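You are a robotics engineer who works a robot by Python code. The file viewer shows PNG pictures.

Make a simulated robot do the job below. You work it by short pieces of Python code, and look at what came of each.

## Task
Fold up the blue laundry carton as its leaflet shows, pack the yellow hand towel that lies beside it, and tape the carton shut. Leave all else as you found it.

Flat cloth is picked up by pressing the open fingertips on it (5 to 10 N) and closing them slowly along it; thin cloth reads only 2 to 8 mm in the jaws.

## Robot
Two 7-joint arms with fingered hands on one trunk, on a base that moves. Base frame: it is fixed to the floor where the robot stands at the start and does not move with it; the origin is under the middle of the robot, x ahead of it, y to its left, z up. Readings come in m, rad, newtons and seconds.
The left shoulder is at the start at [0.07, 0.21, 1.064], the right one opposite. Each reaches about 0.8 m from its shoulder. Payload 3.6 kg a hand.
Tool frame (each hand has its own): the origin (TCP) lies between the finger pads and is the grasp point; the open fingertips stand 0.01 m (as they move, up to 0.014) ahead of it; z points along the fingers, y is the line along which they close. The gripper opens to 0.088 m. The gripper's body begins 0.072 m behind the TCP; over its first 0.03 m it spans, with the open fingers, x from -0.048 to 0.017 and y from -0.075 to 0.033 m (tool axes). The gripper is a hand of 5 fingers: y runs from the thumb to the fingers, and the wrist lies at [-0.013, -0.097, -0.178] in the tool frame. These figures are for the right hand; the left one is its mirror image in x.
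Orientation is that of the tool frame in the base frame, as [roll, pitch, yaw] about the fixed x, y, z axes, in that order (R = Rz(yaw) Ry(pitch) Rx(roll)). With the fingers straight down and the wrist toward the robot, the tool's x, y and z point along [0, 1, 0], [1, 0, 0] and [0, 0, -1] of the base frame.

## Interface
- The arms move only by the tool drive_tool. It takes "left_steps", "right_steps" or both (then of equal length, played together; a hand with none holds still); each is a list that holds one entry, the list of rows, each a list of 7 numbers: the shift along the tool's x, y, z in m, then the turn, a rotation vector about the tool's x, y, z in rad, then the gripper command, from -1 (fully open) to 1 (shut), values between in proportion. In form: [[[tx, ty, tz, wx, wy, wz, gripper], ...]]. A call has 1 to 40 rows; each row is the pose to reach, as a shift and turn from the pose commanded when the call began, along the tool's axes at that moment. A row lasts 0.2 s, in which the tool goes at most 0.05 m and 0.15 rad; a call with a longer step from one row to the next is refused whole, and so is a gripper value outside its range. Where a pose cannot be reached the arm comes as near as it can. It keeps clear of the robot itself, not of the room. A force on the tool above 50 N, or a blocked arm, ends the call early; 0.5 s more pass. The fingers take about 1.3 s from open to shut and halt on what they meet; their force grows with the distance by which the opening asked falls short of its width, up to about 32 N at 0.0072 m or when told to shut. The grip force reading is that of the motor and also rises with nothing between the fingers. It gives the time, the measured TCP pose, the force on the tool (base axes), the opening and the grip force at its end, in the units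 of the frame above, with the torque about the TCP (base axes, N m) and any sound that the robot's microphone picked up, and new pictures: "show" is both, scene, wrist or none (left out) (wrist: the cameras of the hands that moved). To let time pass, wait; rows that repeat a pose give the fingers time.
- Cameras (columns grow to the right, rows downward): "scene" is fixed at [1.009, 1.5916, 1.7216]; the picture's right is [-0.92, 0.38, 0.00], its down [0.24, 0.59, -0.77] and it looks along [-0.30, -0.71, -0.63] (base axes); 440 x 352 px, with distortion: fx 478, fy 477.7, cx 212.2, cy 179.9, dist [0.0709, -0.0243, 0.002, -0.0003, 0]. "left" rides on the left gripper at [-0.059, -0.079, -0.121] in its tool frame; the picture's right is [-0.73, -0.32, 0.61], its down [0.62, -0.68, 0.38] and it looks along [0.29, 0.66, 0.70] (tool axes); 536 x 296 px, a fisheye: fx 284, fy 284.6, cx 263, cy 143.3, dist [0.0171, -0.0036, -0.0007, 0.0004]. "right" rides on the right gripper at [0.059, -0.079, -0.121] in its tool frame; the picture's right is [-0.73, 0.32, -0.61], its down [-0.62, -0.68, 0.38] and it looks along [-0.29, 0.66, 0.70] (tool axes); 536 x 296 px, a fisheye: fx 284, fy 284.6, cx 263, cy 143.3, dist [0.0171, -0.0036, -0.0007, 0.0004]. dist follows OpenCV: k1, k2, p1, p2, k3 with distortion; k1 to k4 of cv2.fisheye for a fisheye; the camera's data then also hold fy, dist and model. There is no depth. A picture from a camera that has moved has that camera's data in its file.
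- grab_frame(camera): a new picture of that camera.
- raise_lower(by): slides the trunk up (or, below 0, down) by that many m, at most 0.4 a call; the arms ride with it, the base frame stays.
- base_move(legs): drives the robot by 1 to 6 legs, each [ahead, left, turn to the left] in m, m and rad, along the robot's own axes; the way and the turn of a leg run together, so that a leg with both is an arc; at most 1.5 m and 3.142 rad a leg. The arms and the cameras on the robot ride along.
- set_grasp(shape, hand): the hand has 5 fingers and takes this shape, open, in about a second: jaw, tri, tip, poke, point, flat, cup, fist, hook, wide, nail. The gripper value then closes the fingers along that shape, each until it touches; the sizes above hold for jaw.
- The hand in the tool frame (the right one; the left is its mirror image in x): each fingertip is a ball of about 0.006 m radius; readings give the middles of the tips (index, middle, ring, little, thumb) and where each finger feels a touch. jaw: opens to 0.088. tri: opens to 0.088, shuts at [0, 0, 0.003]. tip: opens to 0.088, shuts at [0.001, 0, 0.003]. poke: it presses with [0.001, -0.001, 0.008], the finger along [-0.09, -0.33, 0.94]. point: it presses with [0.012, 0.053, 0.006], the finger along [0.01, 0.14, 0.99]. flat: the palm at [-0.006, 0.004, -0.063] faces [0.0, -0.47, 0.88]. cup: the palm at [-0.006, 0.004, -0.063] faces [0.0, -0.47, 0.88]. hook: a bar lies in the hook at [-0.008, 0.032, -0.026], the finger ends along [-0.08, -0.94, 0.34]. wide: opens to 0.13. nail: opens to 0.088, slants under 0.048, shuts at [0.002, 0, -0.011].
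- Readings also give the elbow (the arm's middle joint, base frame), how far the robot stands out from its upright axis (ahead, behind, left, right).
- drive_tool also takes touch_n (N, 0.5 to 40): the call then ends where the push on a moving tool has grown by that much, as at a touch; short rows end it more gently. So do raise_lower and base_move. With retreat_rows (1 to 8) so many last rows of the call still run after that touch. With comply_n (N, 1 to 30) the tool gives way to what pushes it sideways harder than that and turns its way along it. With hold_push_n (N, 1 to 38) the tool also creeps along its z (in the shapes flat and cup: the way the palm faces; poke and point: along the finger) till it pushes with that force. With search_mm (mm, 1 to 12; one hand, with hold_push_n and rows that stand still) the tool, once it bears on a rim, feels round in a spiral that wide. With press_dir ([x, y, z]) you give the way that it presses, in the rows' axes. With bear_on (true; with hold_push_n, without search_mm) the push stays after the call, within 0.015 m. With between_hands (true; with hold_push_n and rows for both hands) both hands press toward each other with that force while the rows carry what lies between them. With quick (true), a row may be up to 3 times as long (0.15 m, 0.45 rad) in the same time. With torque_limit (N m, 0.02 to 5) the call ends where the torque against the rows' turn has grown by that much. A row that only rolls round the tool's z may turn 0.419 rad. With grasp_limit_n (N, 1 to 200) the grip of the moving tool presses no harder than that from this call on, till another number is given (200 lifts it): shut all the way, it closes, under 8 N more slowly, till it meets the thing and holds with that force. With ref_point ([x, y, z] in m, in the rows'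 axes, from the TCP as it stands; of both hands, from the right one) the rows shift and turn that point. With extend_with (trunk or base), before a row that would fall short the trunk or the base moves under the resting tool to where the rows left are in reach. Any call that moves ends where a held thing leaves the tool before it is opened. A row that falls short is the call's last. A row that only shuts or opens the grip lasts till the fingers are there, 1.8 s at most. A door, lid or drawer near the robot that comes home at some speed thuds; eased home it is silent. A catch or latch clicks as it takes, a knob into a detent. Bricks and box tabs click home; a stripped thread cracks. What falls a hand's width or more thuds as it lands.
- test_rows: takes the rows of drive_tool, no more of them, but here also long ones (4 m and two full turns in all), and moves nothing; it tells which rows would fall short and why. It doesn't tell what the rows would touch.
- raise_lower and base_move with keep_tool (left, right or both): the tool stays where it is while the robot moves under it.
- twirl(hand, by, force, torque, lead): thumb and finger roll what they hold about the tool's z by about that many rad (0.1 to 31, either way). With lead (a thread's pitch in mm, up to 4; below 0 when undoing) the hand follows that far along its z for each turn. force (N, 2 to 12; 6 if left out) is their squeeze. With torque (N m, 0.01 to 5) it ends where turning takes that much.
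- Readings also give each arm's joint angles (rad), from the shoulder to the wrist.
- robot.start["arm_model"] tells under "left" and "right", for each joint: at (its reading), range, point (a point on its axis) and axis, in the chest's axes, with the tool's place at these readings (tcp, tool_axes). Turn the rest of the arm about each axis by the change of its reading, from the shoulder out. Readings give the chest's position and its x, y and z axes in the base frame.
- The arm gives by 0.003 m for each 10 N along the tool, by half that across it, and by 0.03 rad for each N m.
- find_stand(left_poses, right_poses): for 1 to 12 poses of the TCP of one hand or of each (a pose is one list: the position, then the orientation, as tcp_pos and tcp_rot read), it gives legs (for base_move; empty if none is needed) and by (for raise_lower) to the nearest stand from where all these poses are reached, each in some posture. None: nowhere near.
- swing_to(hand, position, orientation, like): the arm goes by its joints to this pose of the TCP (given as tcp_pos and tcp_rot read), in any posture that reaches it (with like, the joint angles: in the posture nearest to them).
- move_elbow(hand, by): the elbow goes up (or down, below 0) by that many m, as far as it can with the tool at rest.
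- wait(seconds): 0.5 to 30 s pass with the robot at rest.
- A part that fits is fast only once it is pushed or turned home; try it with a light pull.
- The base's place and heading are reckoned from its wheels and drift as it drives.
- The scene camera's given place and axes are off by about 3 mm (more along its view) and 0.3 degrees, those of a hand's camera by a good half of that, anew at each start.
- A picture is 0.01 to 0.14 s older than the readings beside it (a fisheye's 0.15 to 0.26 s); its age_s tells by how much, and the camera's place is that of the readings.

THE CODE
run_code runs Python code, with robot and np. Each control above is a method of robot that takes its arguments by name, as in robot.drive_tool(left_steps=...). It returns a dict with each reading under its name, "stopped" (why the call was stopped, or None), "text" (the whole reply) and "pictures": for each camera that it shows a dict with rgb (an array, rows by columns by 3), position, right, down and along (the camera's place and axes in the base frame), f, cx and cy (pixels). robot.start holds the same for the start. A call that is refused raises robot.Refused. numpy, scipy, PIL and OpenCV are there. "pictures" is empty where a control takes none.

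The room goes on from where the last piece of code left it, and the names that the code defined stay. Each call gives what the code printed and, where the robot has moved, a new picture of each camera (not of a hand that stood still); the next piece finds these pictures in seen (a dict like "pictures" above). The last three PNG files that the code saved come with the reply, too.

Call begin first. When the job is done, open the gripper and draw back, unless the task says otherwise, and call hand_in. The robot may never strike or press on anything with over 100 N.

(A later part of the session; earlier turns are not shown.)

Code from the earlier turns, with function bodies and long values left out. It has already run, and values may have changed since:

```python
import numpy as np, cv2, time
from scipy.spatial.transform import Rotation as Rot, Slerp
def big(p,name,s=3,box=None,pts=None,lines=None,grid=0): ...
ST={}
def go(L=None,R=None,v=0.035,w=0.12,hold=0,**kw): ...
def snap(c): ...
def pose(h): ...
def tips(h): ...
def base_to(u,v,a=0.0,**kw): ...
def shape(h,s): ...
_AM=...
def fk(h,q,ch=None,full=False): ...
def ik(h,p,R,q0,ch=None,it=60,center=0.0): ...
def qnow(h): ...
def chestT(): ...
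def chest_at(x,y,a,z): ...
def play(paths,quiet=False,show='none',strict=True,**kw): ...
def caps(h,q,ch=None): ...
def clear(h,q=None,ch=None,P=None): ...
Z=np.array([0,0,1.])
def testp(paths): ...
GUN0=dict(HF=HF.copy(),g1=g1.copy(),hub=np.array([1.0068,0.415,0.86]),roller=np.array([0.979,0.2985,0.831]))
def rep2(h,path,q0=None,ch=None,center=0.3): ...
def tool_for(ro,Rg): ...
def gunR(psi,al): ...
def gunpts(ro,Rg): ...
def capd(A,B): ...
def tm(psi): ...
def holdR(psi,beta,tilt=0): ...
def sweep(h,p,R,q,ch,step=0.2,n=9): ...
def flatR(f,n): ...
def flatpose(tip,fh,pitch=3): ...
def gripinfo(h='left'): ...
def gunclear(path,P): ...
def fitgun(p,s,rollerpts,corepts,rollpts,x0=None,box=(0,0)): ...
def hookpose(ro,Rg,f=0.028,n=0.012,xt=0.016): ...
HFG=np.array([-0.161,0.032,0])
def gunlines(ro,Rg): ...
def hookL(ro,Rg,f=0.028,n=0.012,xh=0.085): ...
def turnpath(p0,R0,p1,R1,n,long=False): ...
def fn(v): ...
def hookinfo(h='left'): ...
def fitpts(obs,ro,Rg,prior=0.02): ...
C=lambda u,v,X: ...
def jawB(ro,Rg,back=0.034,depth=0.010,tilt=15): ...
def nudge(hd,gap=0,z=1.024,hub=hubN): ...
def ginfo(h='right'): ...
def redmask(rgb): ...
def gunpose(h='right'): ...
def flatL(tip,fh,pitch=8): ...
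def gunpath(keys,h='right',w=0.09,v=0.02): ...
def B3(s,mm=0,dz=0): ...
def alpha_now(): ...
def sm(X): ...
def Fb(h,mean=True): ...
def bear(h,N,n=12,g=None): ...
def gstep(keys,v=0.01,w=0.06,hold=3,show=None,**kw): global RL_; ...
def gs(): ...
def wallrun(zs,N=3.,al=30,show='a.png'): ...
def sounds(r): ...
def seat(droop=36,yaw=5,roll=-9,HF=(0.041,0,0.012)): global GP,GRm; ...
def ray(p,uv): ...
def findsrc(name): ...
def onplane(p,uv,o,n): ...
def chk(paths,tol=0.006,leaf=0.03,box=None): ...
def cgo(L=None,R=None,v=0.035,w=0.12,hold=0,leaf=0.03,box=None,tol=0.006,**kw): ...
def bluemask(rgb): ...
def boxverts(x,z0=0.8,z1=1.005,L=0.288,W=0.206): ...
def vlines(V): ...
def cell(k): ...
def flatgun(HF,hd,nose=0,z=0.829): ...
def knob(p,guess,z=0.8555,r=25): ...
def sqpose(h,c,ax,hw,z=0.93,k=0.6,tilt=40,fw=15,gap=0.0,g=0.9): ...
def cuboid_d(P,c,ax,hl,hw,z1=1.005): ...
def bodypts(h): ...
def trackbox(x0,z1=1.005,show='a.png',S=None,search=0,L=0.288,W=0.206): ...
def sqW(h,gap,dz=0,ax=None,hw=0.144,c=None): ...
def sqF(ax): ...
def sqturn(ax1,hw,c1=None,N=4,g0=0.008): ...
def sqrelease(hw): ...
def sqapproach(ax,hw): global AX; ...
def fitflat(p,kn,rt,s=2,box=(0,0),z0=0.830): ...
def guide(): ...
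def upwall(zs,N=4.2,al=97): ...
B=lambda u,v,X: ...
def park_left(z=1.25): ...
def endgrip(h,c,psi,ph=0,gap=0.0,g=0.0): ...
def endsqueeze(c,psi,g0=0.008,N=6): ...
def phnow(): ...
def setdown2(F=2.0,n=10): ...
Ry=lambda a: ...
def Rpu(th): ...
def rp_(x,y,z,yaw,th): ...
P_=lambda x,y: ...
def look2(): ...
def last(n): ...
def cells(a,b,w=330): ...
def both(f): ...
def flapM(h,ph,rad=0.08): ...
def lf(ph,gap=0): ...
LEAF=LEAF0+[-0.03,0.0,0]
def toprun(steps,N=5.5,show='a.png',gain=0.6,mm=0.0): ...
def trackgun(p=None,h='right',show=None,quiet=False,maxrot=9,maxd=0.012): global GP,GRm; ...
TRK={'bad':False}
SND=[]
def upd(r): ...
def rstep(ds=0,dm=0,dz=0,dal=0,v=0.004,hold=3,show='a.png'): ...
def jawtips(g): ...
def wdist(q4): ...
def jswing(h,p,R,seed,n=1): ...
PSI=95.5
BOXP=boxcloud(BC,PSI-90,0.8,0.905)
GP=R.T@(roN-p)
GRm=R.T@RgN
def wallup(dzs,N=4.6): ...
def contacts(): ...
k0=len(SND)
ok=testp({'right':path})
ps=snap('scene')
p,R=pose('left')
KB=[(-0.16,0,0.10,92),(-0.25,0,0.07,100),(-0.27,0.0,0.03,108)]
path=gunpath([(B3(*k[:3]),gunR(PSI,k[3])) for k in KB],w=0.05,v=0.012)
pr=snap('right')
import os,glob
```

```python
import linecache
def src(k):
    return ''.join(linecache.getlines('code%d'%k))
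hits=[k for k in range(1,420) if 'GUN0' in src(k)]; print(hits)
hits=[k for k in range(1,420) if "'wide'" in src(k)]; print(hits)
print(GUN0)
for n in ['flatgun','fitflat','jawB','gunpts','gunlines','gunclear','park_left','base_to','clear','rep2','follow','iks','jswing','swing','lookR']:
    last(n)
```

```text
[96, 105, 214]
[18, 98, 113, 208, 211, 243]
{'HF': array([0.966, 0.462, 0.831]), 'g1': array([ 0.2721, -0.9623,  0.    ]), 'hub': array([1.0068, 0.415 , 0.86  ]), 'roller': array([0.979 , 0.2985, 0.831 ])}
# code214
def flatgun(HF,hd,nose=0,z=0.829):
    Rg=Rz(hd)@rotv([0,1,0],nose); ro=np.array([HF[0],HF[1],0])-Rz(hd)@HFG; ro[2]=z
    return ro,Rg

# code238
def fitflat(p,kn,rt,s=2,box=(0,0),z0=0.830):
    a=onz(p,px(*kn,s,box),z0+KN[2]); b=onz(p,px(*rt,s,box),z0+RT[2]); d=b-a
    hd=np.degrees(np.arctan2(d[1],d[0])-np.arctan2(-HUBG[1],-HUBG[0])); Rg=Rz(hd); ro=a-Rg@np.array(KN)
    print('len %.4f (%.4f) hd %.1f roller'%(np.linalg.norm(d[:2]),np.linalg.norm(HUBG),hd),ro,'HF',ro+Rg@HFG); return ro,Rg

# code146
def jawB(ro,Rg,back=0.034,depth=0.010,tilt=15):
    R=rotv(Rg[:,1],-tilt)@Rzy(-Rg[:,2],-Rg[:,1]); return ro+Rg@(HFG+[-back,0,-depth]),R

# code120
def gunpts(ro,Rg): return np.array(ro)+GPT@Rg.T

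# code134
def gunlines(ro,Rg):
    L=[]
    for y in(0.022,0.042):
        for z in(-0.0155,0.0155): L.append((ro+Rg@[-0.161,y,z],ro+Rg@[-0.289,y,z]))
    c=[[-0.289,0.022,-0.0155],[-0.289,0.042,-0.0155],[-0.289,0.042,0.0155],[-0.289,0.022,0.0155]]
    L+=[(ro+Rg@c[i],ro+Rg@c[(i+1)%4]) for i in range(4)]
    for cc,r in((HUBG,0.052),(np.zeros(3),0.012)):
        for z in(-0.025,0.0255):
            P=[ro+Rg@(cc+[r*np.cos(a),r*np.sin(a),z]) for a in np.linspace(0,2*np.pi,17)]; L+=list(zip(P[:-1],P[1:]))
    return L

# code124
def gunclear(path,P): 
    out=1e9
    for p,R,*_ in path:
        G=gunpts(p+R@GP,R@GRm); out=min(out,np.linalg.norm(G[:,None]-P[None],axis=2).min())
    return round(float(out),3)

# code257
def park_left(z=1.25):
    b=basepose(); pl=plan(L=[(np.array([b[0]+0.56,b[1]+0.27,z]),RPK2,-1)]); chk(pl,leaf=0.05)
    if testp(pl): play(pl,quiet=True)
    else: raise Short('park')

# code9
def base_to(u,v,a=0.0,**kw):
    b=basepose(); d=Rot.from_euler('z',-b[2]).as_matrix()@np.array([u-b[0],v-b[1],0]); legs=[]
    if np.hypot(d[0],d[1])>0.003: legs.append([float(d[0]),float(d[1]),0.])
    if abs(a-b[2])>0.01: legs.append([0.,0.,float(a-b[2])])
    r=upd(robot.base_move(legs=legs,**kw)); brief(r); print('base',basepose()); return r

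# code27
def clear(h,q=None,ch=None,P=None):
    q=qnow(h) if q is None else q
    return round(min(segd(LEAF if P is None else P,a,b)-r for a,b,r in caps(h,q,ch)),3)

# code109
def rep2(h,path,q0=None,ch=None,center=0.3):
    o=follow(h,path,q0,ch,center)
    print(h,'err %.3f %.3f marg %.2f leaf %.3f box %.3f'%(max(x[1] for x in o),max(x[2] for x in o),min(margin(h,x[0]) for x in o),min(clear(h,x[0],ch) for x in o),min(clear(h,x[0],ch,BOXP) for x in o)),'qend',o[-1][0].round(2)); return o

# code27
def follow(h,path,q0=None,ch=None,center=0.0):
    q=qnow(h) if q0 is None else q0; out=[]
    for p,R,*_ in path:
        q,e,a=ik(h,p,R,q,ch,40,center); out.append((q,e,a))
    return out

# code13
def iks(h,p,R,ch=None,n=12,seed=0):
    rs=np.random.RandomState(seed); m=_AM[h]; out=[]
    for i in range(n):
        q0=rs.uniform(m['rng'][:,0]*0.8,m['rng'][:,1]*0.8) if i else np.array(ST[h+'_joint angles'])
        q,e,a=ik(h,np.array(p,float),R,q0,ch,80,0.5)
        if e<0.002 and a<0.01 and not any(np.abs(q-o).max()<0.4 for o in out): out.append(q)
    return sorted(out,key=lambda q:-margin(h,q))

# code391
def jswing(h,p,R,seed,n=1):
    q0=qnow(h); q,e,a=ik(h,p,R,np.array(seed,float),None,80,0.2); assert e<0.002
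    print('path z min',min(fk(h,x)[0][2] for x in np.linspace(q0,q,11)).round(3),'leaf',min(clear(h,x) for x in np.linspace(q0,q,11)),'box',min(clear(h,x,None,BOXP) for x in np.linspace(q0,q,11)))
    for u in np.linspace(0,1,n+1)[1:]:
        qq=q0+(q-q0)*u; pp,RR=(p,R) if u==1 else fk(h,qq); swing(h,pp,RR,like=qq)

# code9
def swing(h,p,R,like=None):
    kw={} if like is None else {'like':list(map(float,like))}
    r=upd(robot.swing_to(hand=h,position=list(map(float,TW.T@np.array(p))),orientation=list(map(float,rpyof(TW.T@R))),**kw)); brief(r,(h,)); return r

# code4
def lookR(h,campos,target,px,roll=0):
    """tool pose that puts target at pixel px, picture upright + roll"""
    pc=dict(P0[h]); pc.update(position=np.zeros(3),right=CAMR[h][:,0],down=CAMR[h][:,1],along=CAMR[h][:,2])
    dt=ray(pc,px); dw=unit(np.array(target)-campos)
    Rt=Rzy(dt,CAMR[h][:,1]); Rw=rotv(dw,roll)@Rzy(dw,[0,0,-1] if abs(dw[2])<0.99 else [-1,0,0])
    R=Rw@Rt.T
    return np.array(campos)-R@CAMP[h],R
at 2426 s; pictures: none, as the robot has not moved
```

```python
cells(96,119)
```

```text
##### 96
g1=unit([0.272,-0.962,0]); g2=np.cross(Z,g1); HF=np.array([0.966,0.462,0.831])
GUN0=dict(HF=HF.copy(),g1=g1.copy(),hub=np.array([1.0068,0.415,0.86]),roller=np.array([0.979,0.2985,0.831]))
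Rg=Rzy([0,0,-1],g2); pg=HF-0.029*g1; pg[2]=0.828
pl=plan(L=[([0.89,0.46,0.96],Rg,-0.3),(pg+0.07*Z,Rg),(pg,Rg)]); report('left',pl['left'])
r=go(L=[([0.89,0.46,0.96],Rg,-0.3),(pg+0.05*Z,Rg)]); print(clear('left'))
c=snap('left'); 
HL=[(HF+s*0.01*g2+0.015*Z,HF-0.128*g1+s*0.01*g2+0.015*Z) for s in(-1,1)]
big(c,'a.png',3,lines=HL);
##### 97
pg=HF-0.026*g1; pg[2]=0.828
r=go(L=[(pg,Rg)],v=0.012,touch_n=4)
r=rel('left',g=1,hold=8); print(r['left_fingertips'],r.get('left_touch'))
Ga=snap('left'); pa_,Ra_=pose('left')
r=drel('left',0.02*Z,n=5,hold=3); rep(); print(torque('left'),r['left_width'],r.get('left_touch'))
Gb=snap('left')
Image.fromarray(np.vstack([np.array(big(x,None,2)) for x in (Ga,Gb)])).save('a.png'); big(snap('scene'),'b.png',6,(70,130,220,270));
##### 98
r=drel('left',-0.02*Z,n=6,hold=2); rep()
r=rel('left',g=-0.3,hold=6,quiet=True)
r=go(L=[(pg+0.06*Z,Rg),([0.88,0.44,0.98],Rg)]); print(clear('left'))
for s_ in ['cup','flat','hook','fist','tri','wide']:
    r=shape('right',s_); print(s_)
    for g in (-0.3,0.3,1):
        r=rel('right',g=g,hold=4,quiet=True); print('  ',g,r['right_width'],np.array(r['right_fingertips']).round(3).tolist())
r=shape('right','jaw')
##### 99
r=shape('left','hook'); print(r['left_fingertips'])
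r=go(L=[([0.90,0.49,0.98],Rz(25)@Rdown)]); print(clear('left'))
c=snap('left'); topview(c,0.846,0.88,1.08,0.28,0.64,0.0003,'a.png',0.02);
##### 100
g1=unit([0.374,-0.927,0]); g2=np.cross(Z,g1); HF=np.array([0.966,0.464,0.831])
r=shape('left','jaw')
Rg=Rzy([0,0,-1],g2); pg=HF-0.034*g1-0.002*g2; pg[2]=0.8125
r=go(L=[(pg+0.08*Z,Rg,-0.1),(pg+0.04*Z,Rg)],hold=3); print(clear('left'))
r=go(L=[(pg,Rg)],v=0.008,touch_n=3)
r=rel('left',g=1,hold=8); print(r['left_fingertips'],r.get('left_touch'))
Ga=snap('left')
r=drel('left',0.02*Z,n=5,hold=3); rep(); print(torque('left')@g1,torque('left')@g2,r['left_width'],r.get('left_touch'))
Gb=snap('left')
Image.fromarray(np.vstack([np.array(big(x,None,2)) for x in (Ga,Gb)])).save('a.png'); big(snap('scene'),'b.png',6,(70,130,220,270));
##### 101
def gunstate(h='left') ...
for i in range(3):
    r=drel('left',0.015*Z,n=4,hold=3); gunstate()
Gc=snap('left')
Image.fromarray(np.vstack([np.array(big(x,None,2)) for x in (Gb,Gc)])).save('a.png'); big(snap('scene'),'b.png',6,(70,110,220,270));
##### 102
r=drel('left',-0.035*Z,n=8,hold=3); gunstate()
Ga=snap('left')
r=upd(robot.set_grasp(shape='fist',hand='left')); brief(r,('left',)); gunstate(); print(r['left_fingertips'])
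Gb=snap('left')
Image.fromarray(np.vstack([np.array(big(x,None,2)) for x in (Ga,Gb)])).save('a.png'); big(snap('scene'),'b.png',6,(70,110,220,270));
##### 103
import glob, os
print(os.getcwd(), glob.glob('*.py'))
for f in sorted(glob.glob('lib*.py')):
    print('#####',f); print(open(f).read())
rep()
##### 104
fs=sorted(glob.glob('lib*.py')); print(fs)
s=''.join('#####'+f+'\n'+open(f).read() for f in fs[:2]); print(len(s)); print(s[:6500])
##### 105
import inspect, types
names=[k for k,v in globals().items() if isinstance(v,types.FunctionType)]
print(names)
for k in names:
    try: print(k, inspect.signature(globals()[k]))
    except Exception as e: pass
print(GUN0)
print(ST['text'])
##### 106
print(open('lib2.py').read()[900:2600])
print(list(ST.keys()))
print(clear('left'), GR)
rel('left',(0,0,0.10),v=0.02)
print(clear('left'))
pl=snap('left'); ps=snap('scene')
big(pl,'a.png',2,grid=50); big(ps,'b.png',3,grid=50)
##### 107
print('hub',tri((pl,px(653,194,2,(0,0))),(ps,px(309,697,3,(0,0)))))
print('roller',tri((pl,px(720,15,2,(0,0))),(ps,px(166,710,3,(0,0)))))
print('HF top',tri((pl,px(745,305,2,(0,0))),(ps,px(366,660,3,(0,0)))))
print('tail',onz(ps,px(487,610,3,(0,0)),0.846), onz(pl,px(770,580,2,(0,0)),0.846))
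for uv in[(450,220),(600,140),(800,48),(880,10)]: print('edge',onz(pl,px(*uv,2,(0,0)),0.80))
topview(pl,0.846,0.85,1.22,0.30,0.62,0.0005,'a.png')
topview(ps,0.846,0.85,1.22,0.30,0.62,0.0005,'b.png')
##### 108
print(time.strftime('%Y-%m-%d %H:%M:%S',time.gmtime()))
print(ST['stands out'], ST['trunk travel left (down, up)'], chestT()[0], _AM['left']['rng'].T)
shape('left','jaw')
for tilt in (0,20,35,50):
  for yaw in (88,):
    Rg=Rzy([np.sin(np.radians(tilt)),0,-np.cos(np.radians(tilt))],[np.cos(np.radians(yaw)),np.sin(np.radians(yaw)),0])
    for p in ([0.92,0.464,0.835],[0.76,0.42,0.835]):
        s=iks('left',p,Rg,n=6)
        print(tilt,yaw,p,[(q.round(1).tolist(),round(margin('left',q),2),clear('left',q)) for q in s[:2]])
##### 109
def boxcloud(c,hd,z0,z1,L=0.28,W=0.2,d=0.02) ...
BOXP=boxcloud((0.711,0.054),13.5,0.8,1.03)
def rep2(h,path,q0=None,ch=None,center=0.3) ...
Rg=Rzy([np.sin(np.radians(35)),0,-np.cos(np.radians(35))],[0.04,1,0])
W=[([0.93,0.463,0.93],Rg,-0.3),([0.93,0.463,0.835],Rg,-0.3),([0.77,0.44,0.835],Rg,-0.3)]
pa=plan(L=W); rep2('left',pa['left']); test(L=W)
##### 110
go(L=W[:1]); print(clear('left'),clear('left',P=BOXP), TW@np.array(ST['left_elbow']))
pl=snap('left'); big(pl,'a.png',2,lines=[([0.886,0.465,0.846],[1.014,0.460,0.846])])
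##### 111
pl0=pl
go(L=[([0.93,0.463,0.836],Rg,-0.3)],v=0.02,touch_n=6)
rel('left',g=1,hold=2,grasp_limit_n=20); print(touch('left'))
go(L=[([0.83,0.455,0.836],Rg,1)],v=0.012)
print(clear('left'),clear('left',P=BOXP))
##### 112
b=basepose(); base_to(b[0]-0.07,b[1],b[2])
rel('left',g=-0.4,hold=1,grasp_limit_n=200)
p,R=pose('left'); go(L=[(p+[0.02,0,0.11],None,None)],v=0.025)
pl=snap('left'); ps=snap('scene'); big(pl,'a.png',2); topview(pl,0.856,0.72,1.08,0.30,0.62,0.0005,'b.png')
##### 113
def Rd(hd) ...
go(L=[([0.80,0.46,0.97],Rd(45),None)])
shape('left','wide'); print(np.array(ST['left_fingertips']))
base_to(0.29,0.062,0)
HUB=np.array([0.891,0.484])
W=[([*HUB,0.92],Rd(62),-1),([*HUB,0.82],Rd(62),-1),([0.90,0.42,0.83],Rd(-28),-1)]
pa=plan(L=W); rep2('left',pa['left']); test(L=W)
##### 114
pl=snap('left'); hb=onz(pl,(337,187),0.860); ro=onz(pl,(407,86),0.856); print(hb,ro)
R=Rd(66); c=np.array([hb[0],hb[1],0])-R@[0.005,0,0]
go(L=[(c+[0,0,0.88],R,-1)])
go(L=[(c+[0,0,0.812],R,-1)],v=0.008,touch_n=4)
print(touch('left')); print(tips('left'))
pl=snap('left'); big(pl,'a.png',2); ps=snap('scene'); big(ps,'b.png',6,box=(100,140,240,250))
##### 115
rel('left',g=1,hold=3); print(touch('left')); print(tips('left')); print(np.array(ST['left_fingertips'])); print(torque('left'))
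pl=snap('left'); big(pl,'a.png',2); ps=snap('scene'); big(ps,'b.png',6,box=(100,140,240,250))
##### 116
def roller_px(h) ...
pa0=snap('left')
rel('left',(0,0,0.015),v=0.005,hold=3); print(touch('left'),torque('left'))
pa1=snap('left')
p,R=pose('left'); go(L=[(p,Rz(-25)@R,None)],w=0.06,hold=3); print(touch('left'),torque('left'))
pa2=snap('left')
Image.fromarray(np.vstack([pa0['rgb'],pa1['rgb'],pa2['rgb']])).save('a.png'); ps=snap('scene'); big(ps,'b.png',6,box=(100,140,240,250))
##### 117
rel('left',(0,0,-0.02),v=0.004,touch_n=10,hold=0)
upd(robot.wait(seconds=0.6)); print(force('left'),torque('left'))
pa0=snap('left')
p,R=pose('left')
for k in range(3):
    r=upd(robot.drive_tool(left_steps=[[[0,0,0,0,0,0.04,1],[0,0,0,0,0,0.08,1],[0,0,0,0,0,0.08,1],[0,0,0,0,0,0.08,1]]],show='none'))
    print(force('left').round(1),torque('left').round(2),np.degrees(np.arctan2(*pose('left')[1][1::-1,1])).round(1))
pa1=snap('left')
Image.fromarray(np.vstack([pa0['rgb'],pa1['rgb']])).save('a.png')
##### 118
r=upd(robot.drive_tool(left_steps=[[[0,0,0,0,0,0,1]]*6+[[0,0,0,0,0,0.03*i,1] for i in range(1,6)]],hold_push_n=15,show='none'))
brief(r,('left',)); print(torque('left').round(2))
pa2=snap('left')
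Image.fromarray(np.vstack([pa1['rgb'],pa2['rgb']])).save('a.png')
at 2426 s; pictures: none, as the robot has not moved
```

```python
park_left(1.25); shape('left','jaw'); trackgun()
KB=[(-0.24,0,0.09,102),(-0.17,0,0.11,100)]
path=gunpath([(B3(*k[:3]),gunR(PSI,k[3])) for k in KB],w=0.05,v=0.012); rep2('right',path); print(gunclear(path,BOXP))
if testp({'right':path}):
  for k in KB:
    gstep([k],v=0.012,w=0.05,show='a.png')
    if TRK['bad']: break
print(qnow('right').round(2),chestT()[0],pose('left')[0])
```

```text
left err 0.000 0.000 marg 0.18 leaf 0.289 box 0.017 qend [ 1.15  1.41 -0.7   2.1   1.28 -0.63  0.45]
12 rows: every row is in reach
  trk 0.0004/27 hand: droop 35.8 yaw -0.2 roll -12.1 HF [ 0.039 -0.003  0.008] | roller s -0.2683 m 0.0012 z 0.0283 alpha 108.5 skew 1.6 lean 0.1
right err 0.000 0.000 marg 0.38 leaf 0.747 box 0.291 qend [ 1.43  1.16 -1.04  2.14  1.37 -0.8  -0.63]
0.113
13 rows: every row is in reach
t=2432 F(t,m,z) [ 0.  -0.2  0.2] M -0.01 w 0.0123 L [-0.3 -0.1  0. ] []
  trk 0.0004/27 hand: droop 36.0 yaw 0.9 roll -11.8 HF [ 0.037 -0.002  0.009] | roller s -0.2376 m 0.0020 z 0.0932 alpha 102.8 skew 0.4 lean -0.3
t=2434 F(t,m,z) [ 0.1  0.2 -0.2] M -0.01 w 0.0123 L [-0.1  0.   0.1] []
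  trk 0.0004/27 hand: droop 35.9 yaw 0.9 roll -12.7 HF [ 0.038 -0.002  0.009] | roller s -0.1684 m -0.0002 z 0.1102 alpha 100.5 skew -1.2 lean -0.0
[ 1.85  1.21 -1.53  2.14  1.43 -0.63 -0.61] [ 0.1883 -0.0266  1.2138] [0.7028 0.2428 1.25  ]
at 2434 s; pictures: scene, right, left, a.png
```

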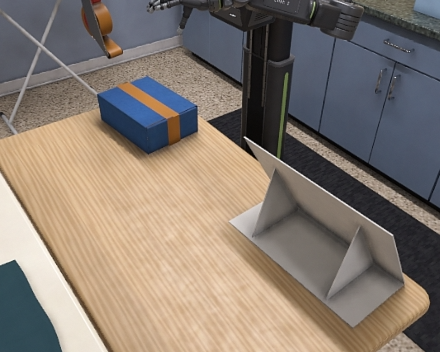

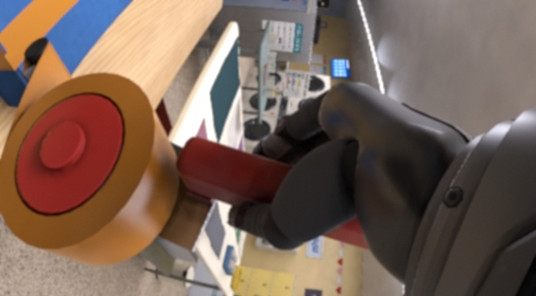

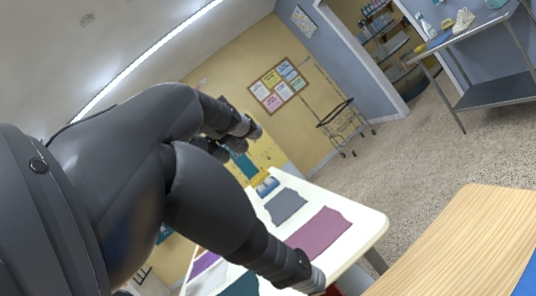

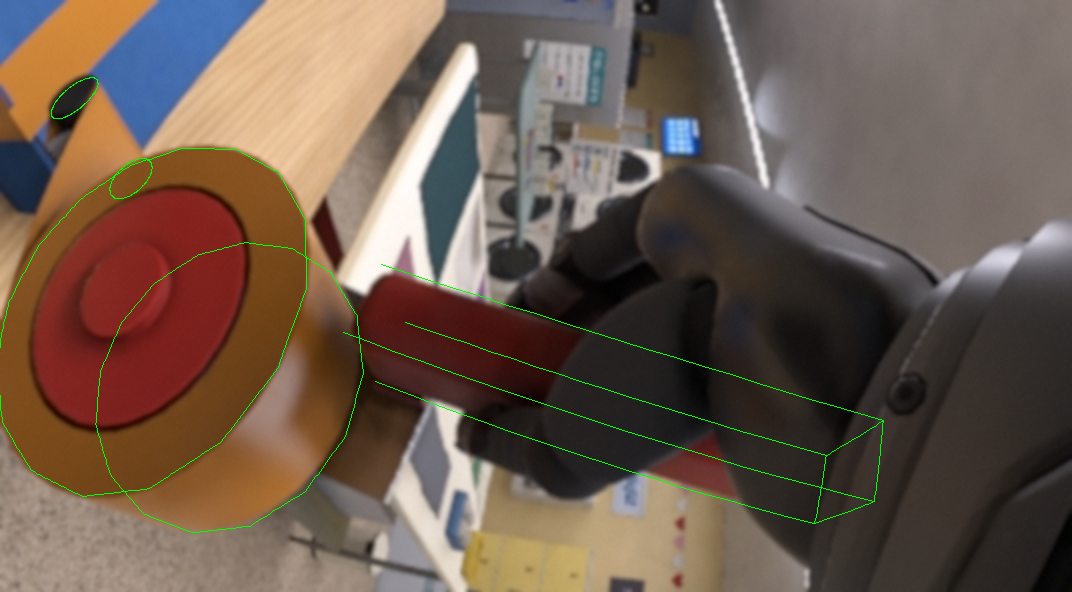

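```python
r=upd(robot.raise_lower(by=0.12,keep_tool='right')); print(r['stopped'],chestT()[0],qnow('right').round(2)); trackgun()
path=gunpath([(np.array([0.77,-0.05,1.05]),gunR(100,102))],w=0.05,v=0.012); o=rep2('right',path); print(gunclear(path,BOXP),min(capd(caps('left',qnow('left')),caps('right',x[0])) for x in o))
if testp({'right':path}):
    play({'right':path+[path[-1]]*2},quiet=True); trackgun(show='a.png')
print(qnow('right').round(2),pose('left')[0]); contacts()
for yb in (0.2,0.3,0.40,0.53):
    ch=chest_at(0.18,yb,0,chestT()[0][2]); print(yb,clear('left',None,ch),clear('right',None,ch))
```

```text
None [ 0.1903 -0.0251  1.335 ] [ 1.54  1.25 -1.6   2.2   0.96 -0.42 -0.39]
  trk 0.0004/27 hand: droop 36.1 yaw 1.4 roll -11.8 HF [ 0.038 -0.002  0.009] | roller s -0.1683 m -0.0003 z 0.1098 alpha 100.7 skew -0.4 lean 0.2
right err 0.000 0.000 marg 0.35 leaf 0.683 box 0.311 qend [ 1.24  0.77 -1.08  1.77  1.21 -0.68 -0.82]
0.115 0.3006255346156229
12 rows: every row is in reach
  trk 0.0006/27 hand: droop 35.3 yaw 0.7 roll -12.4 HF [ 0.038 -0.     0.011] | roller s -0.0918 m 0.1010 z 0.1449 alpha 101.3 skew -5.4 lean 0.9
[ 1.66  0.83 -1.63  1.77  1.3  -0.39 -0.64] [0.7015 0.2428 1.3708]
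0 [-0.0313 -0.0084 -0.0172] tip [-0.0305 -0.0109 -0.0159]
1 [-0.0457 -0.0081 -0.018 ] tip [-0.0439 -0.0037 -0.0225]
2 no touch tip [-0.0558 -0.0002 -0.028 ]
3 no touch tip [-0.0716 -0.0258 -0.0338]
4 [-0.0368  0.0143 -0.012 ] tip [-0.0371  0.0174 -0.0119]
0.2 0.334 0.477
0.3 0.331 0.393
0.4 0.331 0.317
0.53 0.329 0.241
at 2440 s; pictures: scene, right, left, a.png
```

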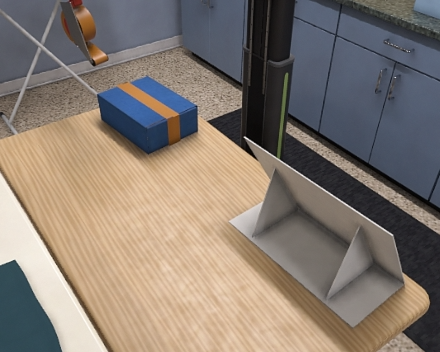

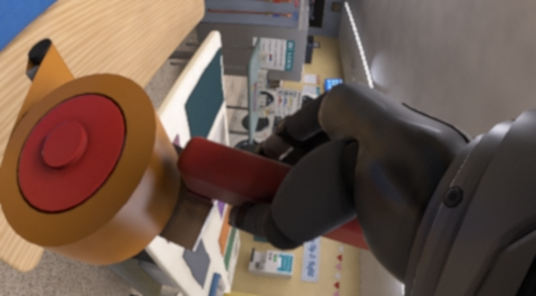

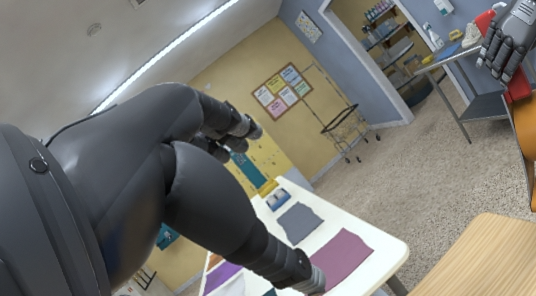

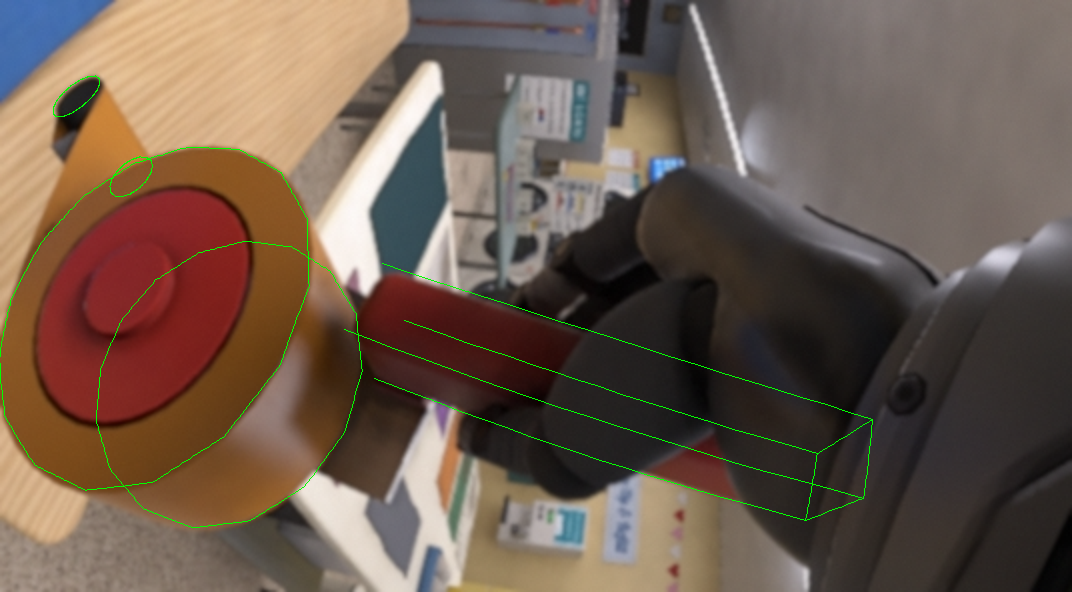

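```python
base_to(0.18,0.42,0); trackgun(); print(gunpose()[0],gunclear([(*pose('right'),1)],LEAF))
base_to(0.18,0.53,0,keep_tool='right'); trackgun(show='a.png'); print(gunpose()[0],clear('left'),clear('right'),qnow('right').round(2))
ro,Rg=gunpose()
for hd in (55,45,35):
    roF,RgF=flatgun([0.815,0.395],hd,14,0.87)
    path=gunpath([(np.array([0.87,0.40,0.96]),Rg),(roF,RgF)]); print(hd,len(path),gunclear(path,BOXP),gunclear(path,LEAF),min(gunpts(p+R@GP,R@GRm)[:,2].min() for p,R,_ in path)); o=rep2('right',path); testp({'right':path})
```

```text
t=2443.3
  L p=[0.746  0.7015 1.3695] y=[ 0.67 -0.28  0.69] z=[ 0.62 -0.31 -0.72] F=[1.3 0.3 0.8] w=0.0833 gf=0.1 q=[ 1.9  1.5 -1.5  2.1  1.3 -0.5  0.5]
  R p=[0.8403 0.3387 1.2369] y=[0.03 0.98 0.17] z=[ 0.78  0.08 -0.62] F=[-0.1  1.2 -4.5] w=0.0120 gf=31.9 q=[ 1.7  0.8 -1.6  1.8  1.3 -0.4 -0.6]
  right_touch: [[0.0042, 0.0105, 0.0038], [-0.0079, 0.0106, -0.0024], -, -, [-0.0001, -0.0127, 0.0013]]
base [ 0.1849  0.4256 -0.007 ]
  trk 0.0003/27 hand: droop 36.9 yaw 1.6 roll -10.9 HF [ 0.039 -0.004  0.008] | roller s 0.3576 m 0.1894 z 0.1455 alpha 101.9 skew -3.5 lean -0.4
[0.8133 0.4049 1.0505] 0.202
t=2446.5
  L p=[0.7405 0.8014 1.3712] y=[ 0.67 -0.28  0.69] z=[ 0.62 -0.31 -0.72] F=[ 0.2 -0.4 -0.2] w=0.0833 gf=0.1 q=[ 1.9  1.5 -1.6  2.1  1.3 -0.5  0.5]
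  R p=[0.8398 0.3353 1.2365] y=[0.04 0.98 0.18] z=[ 0.79  0.08 -0.61] F=[-0.  -0.2 -4.4] w=0.0120 gf=32.0 q=[ 1.5  1.  -1.5  1.7  1.8 -0.5 -1.3]
  right_touch: [[0.004, 0.0111, 0.0033], [-0.0079, 0.011, -0.0034], -, -, [0.0001, -0.0118, 0.001]]
base [ 0.1763  0.5333 -0.009 ]
  trk 0.0004/27 hand: droop 36.6 yaw 1.0 roll -11.0 HF [ 0.038 -0.003  0.005] | roller s 0.3541 m 0.1880 z 0.1470 alpha 101.4 skew -3.2 lean -0.4
[0.8122 0.4013 1.052 ] 0.312 0.3 [ 1.52  1.03 -1.46  1.7   1.83 -0.47 -1.3 ]
55 33 0.104 0.119 0.8408911282117207
right err 0.000 0.000 marg 0.39 leaf 0.163 box 0.117 qend [ 0.73  0.56 -1.06  1.4   0.44 -1.03  1.65]
33 rows: every row is in reach
45 35 0.099 0.128 0.8408911282117207
right err 0.000 0.000 marg 0.25 leaf 0.153 box 0.108 qend [ 0.66  0.5  -0.96  1.43  0.3  -1.17  1.79]
35 rows: every row is in reach
35 36 0.094 0.135 0.8408911282117209
right err 0.000 0.000 marg 0.13 leaf 0.139 box 0.097 qend [ 0.36  0.04 -0.27  1.43 -0.22 -1.29  1.42]
36 rows: every row is in reach
at 2447 s; pictures: scene, right, left, a.png
```

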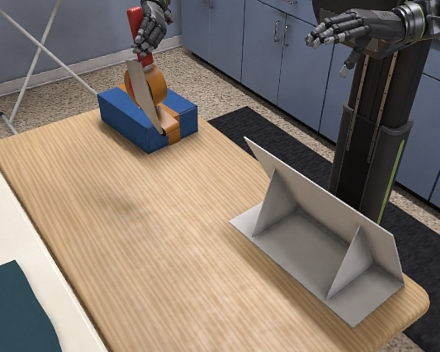

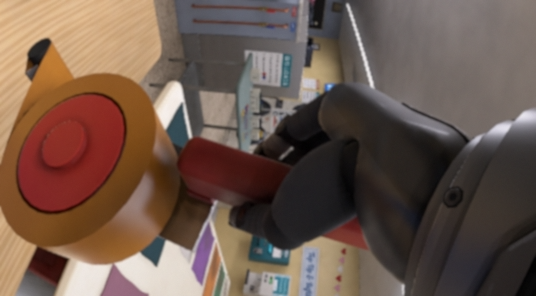

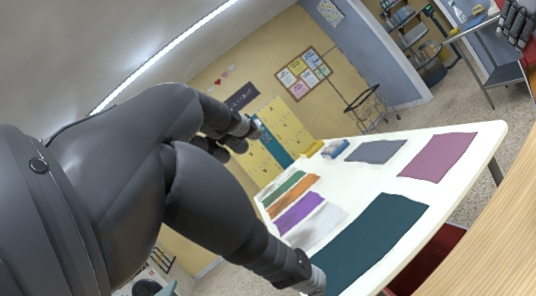

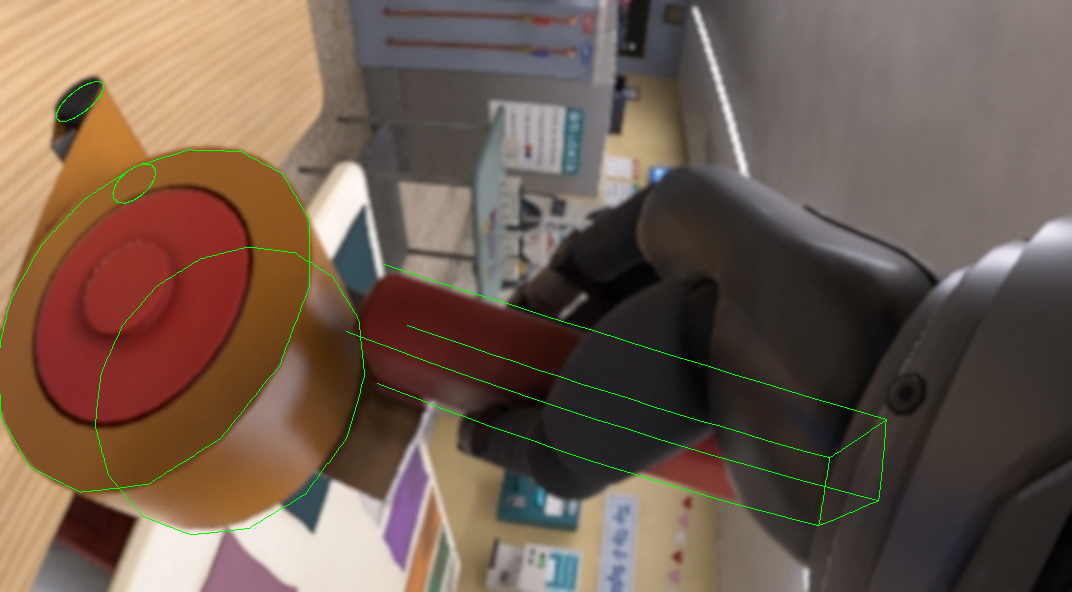

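```python
ro,Rg=gunpose(); roF,RgF=flatgun([0.815,0.400],50,14,0.865)
path=gunpath([(np.array([0.87,0.41,0.93]),Rg),(roF,RgF)]); print(len(path),gunclear(path,BOXP),gunclear(path,LEAF),min(gunpts(p+R@GP,R@GRm)[:,2].min() for p,R,_ in path)); o=rep2('right',path)
if testp({'right':path}):
  for a in range(0,len(path),7):
    play({'right':path[a:a+7]},quiet=True); o,R=trackgun(show='a.png'); print('   low %.3f'%gunpts(o,R)[:,2].min(),ST['right_width'],R[2].round(2))
    if TRK['bad'] or (GP+GRm@HFG)[0]>0.062 or gunpts(o,R)[:,2].min()<0.812: break
ginfo(); print(tips('right').round(3)); contacts()
```

```text
35 0.101 0.118 0.8358911282117207
right err 0.000 0.000 marg 0.32 leaf 0.153 box 0.114 qend [ 0.67  0.5  -0.98  1.4   0.34 -1.1   1.71]
35 rows: every row is in reach
  trk 0.0004/27 hand: droop 35.0 yaw -1.0 roll -12.4 HF [ 0.04  -0.003  0.01 ] | roller s 0.3537 m 0.2435 z 0.0193 alpha 99.8 skew -4.9 lean 1.3
   low 0.920 0.0116 [-0.98 -0.17  0.02]
  trk 0.0004/27 hand: droop 36.3 yaw -0.4 roll -14.3 HF [ 0.039 -0.004  0.009] | roller s 0.3764 m 0.2604 z 0.0032 alpha 121.4 skew 16.9 lean 13.5
   low 0.892 0.0116 [-0.85 -0.47  0.23]
  trk 0.0005/8 hand: droop 36.5 yaw -0.8 roll -14.1 HF [ 0.039 -0.003  0.01 ] | roller s 0.4011 m 0.2835 z -0.0132 alpha 139.5 skew 34.0 lean 33.0
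   low 0.865 0.0116 [-0.65 -0.54  0.54]
t=2456.6
  R p=[0.8725 0.2848 0.9675] y=[0.94 0.09 0.34] z=[ 0.34  0.07 -0.94] F=[ 0.3 -0.5 -4.5] w=0.0116 gf=31.5 q=[ 1.6  0.5 -2.6  1.3  2.9  0.4 -0.6]
  right_touch: [[0.0057, 0.0107, 0.0042], [-0.0064, 0.0112, -0.0029], [-0.0219, 0.0106, -0.015], -, [0.0005, -0.0121, 0.0017]]
  right hand out of reach, approached as far as the arm can: row 3 (row 3: joint 3, 5 at its end (1 is at the shoulder); short by 0.006 m and 0.052 rad)
Traceback (most recent call last):
  File "code428", line 5, in <module>
    play({'right':path[a:a+7]},quiet=True); o,R=trackgun(show='a.png'); print('   low %.3f'%gunpts(o,R)[:,2].min(),ST['right_width'],R[2].round(2))
    ~~~~^^^^^^^^^^^^^^^^^^^^^^^^^^^^^^^^^^
Short: fell short or stopped
at 2457 s; pictures: scene, right, a.png
```

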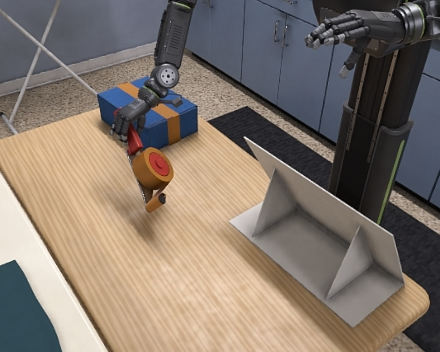

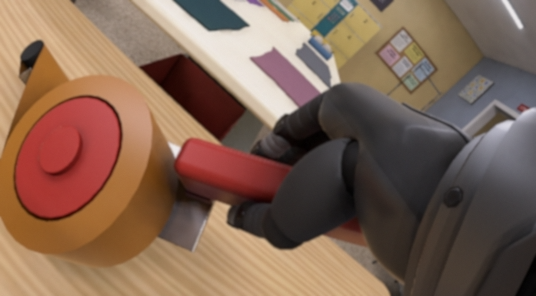

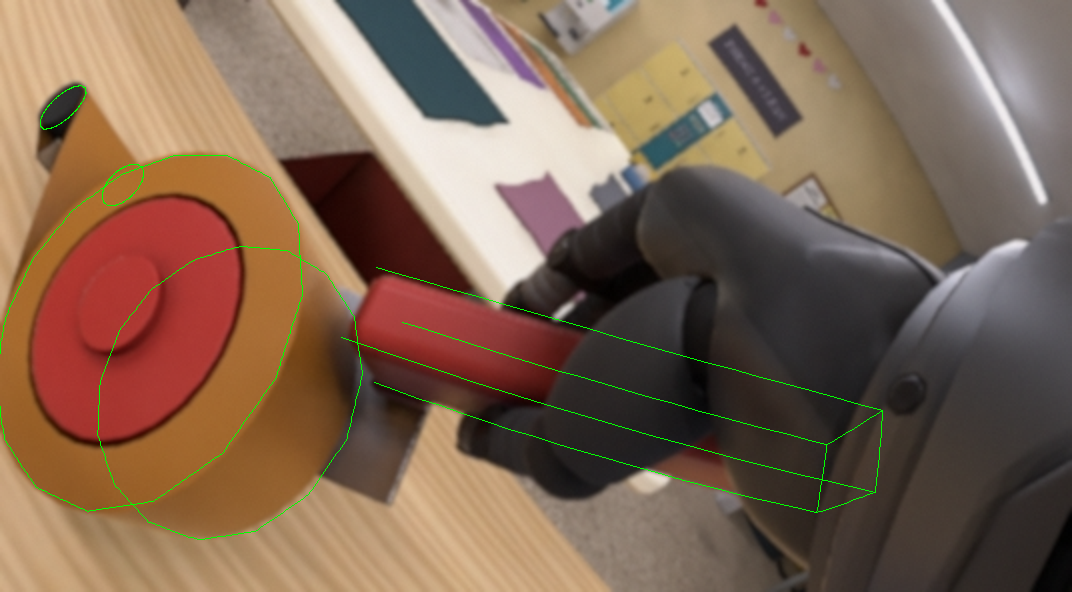

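```python
o,R=trackgun(show='a.png'); print('low',gunpts(o,R)[:,2].min(),qnow('right').round(2),_AM['right']['rng'].T)
p,Rt=pose('right')
# way back along the path, lifted
for a in (23,20,18,16,14):
    pp,RR,_=path[a]; pp=pp+0.05*Z
    qa,e,an=ik('right',pp,RR,qnow('right'),None,80,0.0)
    outs=[]
    for seed in ([1.0,0.6,-1.4,1.5,0.3,-0.5,1.3],[1.4,0.5,-2.0,1.4,0.3,-0.3,1.5],[0.7,0.6,-1.0,1.5,0.8,-0.7,0.5]):
        qb,e2,_=ik('right',pp,RR,np.array(seed),None,80,0.0)
        F=[fk('right',x) for x in np.linspace(qa,qb,13)]; G=[(p_+R_@GP,R_@GRm) for p_,R_ in F]
        dev=max(np.degrees(Rot.from_matrix(RR.T@R_).magnitude()) for _,R_ in F); low=min(gunpts(*g)[:,2].min() for g in G)
        print(a,qa.round(2),'%.3f'%e,qb.round(2),'%.3f'%e2,'dev %.0f low %.3f'%(dev,low))
```

```text
trk 0.0002/0 hand: droop 35.9 yaw 2.1 roll -13.8 HF [ 0.038 -0.005  0.009] | roller s 0.4086 m 0.2971 z -0.0103 alpha 148.8 skew 32.9 lean 42.5
low 0.8576913781301592 [ 1.63  0.53 -2.56  1.31  2.87  0.44 -0.56] [[-1.1519 -0.4014 -2.5656  0.0349 -2.8623 -1.4137 -3.002 ]
 [ 2.9671  2.5656  2.5656  2.5133  2.8623  1.4137  3.002 ]]
23 [ 1.72  0.63 -2.54  1.41  2.83  0.42 -0.56] 0.011 [ 1.12  0.83 -1.46  1.46  0.39 -0.59  1.18] 0.000 dev 31 low 0.896
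23 [ 1.72  0.63 -2.54  1.41  2.83  0.42 -0.56] 0.011 [ 1.41  0.8  -1.91  1.46  0.29 -0.52  1.56] 0.000 dev 27 low 0.885
23 [ 1.72  0.63 -2.54  1.41  2.83  0.42 -0.56] 0.011 [ 0.75  0.71 -0.86  1.46  0.43 -0.71  0.71] 0.000 dev 38 low 0.899
20 [ 1.79  0.62 -2.54  1.42  2.83  0.38 -0.79] 0.001 [ 1.24  0.84 -1.58  1.42  0.4  -0.42  1.  ] 0.000 dev 24 low 0.909
20 [ 1.79  0.62 -2.54  1.42  2.83  0.38 -0.79] 0.001 [ 1.49  0.81 -1.97  1.42  0.18 -0.36  1.46] 0.000 dev 22 low 0.898
20 [ 1.79  0.62 -2.54  1.42  2.83  0.38 -0.79] 0.001 [ 0.84  0.75 -0.93  1.42  0.57 -0.57  0.42] 0.000 dev 31 low 0.918
18 [ 1.81  0.64 -2.52  1.39  2.62  0.33 -0.76] 0.000 [ 1.32  0.84 -1.66  1.39  0.43 -0.3   0.87] 0.000 dev 18 low 0.917
18 [ 1.81  0.64 -2.52  1.39  2.62  0.33 -0.76] 0.000 [ 1.53  0.81 -1.99  1.39  0.1  -0.26  1.4 ] 0.000 dev 17 low 0.906
18 [ 1.81  0.64 -2.52  1.39  2.62  0.33 -0.76] 0.000 [ 0.91  0.77 -1.    1.39  0.71 -0.48  0.19] 0.000 dev 23 low 0.926
16 [ 1.8   0.67 -2.45  1.37  2.38  0.27 -0.73] 0.000 [ 1.42  0.84 -1.76  1.37  0.47 -0.19  0.75] 0.000 dev 12 low 0.926
16 [ 1.8   0.67 -2.45  1.37  2.38  0.27 -0.73] 0.000 [ 1.55  0.81 -1.99  1.37  0.03 -0.16  1.32] 0.000 dev 12 low 0.917
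16 [ 1.8   0.67 -2.45  1.37  2.38  0.27 -0.73] 0.000 [ 1.    0.8  -1.09  1.37  0.9  -0.4  -0.07] 0.000 dev 16 low 0.933
14 [ 1.77  0.72 -2.33  1.35  2.07  0.18 -0.66] 0.000 [ 1.52  0.82 -1.88  1.35  0.49 -0.08  0.65] 0.000 dev 6 low 0.936
14 [ 1.77  0.72 -2.33  1.35  2.07  0.18 -0.66] 0.000 [ 1.58  0.81 -1.98  1.35 -0.04 -0.07  1.24] 0.000 dev 7 low 0.931
14 [ 1.77  0.72 -2.33  1.35  2.07  0.18 -0.66] 0.000 [ 1.1   0.82 -1.2   1.35  1.15 -0.33 -0.38] 0.000 dev 8 low 0.940
at 2457 s; pictures: a.png
```

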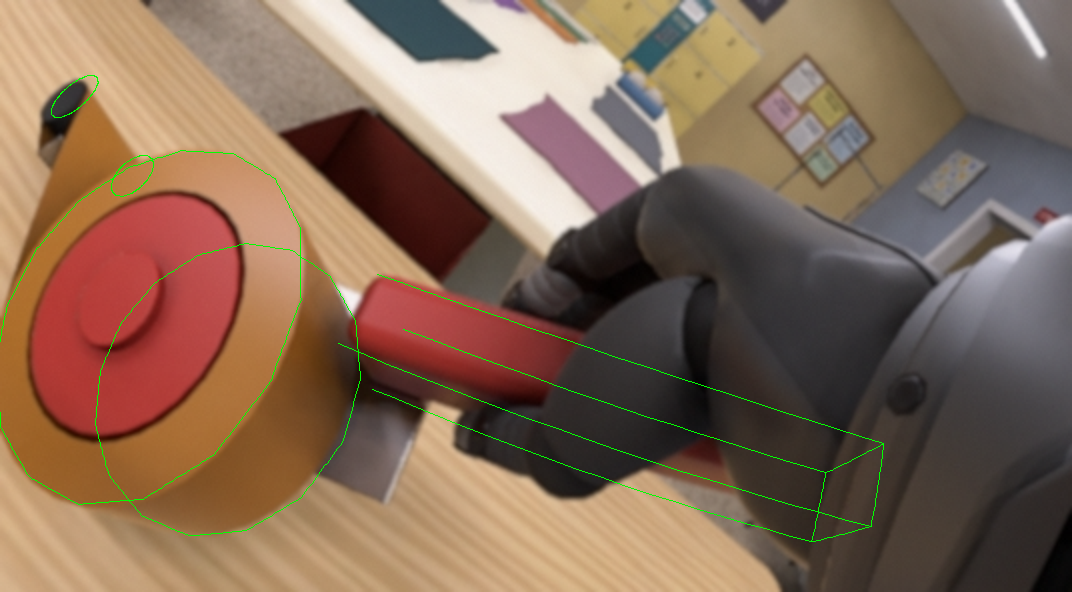

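```python
seat(36.5,-0.8,-14.1,(0.039,-0.003,0.010))
PATH0=list(path)
back=[(path[a][0]+min(0.04,0.008*(24-a))*Z,path[a][1],1) for a in range(22,14,-1)]
if testp({'right':back}):
    play({'right':back+[back[-1]]},quiet=True); trackgun(); print(qnow('right').round(2))
    pp,RR,_=back[-1]
    jswing('right',pp,RR,[1.0,0.8,-1.09,1.37,0.9,-0.4,-0.07],n=4); trackgun(show='a.png'); ginfo()
```

```text
8 rows: every row is in reach
  trk 0.0004/27 hand: droop 35.7 yaw 0.1 roll -12.7 HF [ 0.04  -0.002  0.01 ] | roller s 0.3897 m 0.2687 z 0.0396 alpha 128.1 skew 23.3 lean 19.9
[ 1.74  0.7  -2.34  1.34  2.2   0.22 -0.71]
path z min 1.074 leaf 0.233 box 0.227
t=2461.1
  R p=[0.8943 0.3533 1.0751] y=[0.55 0.7  0.46] z=[ 0.54  0.12 -0.83] F=[-0.2  0.1 -4.1] w=0.0110 gf=32.6 q=[ 1.4  0.8 -1.8  1.3  1.9 -0.  -0.7]
  right_touch: [[0.0054, 0.0107, 0.0044], [-0.0075, 0.0117, -0.0035], [-0.0225, 0.0113, -0.0143], -, [0.0019, -0.0125, 0.0012]]
t=2462.4
  R p=[0.8909 0.3704 1.0781] y=[0.51 0.72 0.47] z=[ 0.54  0.15 -0.83] F=[ 0.  -0.4 -4.8] w=0.0116 gf=31.8 q=[ 1.2  0.7 -1.5  1.3  1.6 -0.2 -0.7]
  right_touch: [[0.0061, 0.0102, 0.0041], [-0.0069, 0.0109, -0.0045], [-0.0222, 0.0112, -0.0149], -, [0.0012, -0.0122, 0.0008]]
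t=2464.2
  R p=[0.8974 0.3477 1.0837] y=[0.55 0.7  0.46] z=[ 0.55  0.11 -0.83] F=[ 0.3  0.4 -4.9] w=0.0116 gf=31.9 q=[ 1.1  0.7 -1.2  1.3  1.4 -0.3 -0.6]
  right_touch: [[0.0059, 0.0108, 0.004], [-0.0062, 0.0107, -0.0037], [-0.0227, 0.011, -0.0145], -, [0.0013, -0.0118, 0.0006]]
t=2465.3
  R p=[0.9055 0.2916 1.0804] y=[0.64 0.64 0.42] z=[ 0.56 -0.02 -0.83] F=[-0.6  0.2 -4.4] w=0.0116 gf=32.0 q=[ 1.   0.8 -1.1  1.3  1.1 -0.3 -0.3]
  right_touch: [[0.0063, 0.0112, 0.0041], [-0.0068, 0.0111, -0.0039], [-0.0222, 0.0113, -0.015], -, [0.0003, -0.0118, 0.0005]]
  trk 0.0004/27 hand: droop 35.9 yaw -0.5 roll -14.3 HF [ 0.039 -0.004  0.011] | roller s 0.3853 m 0.2661 z 0.0388 alpha 127.5 skew 22.0 lean 19.4
 w 0.0116 gf 32.0 F [-0.6  0.2 -4.4] M [-0.18 -0.12  0.01] 
  touch [[0.0063, 0.0112, 0.0041], [-0.0068, 0.0111, -0.0039], [-0.0222, 0.0113, -0.015], None, [0.0003, -0.0118, 0.0005]] 
  tips [[0.006, 0.0128, 0.0029], [-0.0086, 0.0083, 0.0016], [-0.0212, 0.0028, -0.0025], [-0.0362, 0.0315, -0.0087], [0.001, -0.0151, 0.0018]]
at 2465 s; pictures: scene, right, a.png
```

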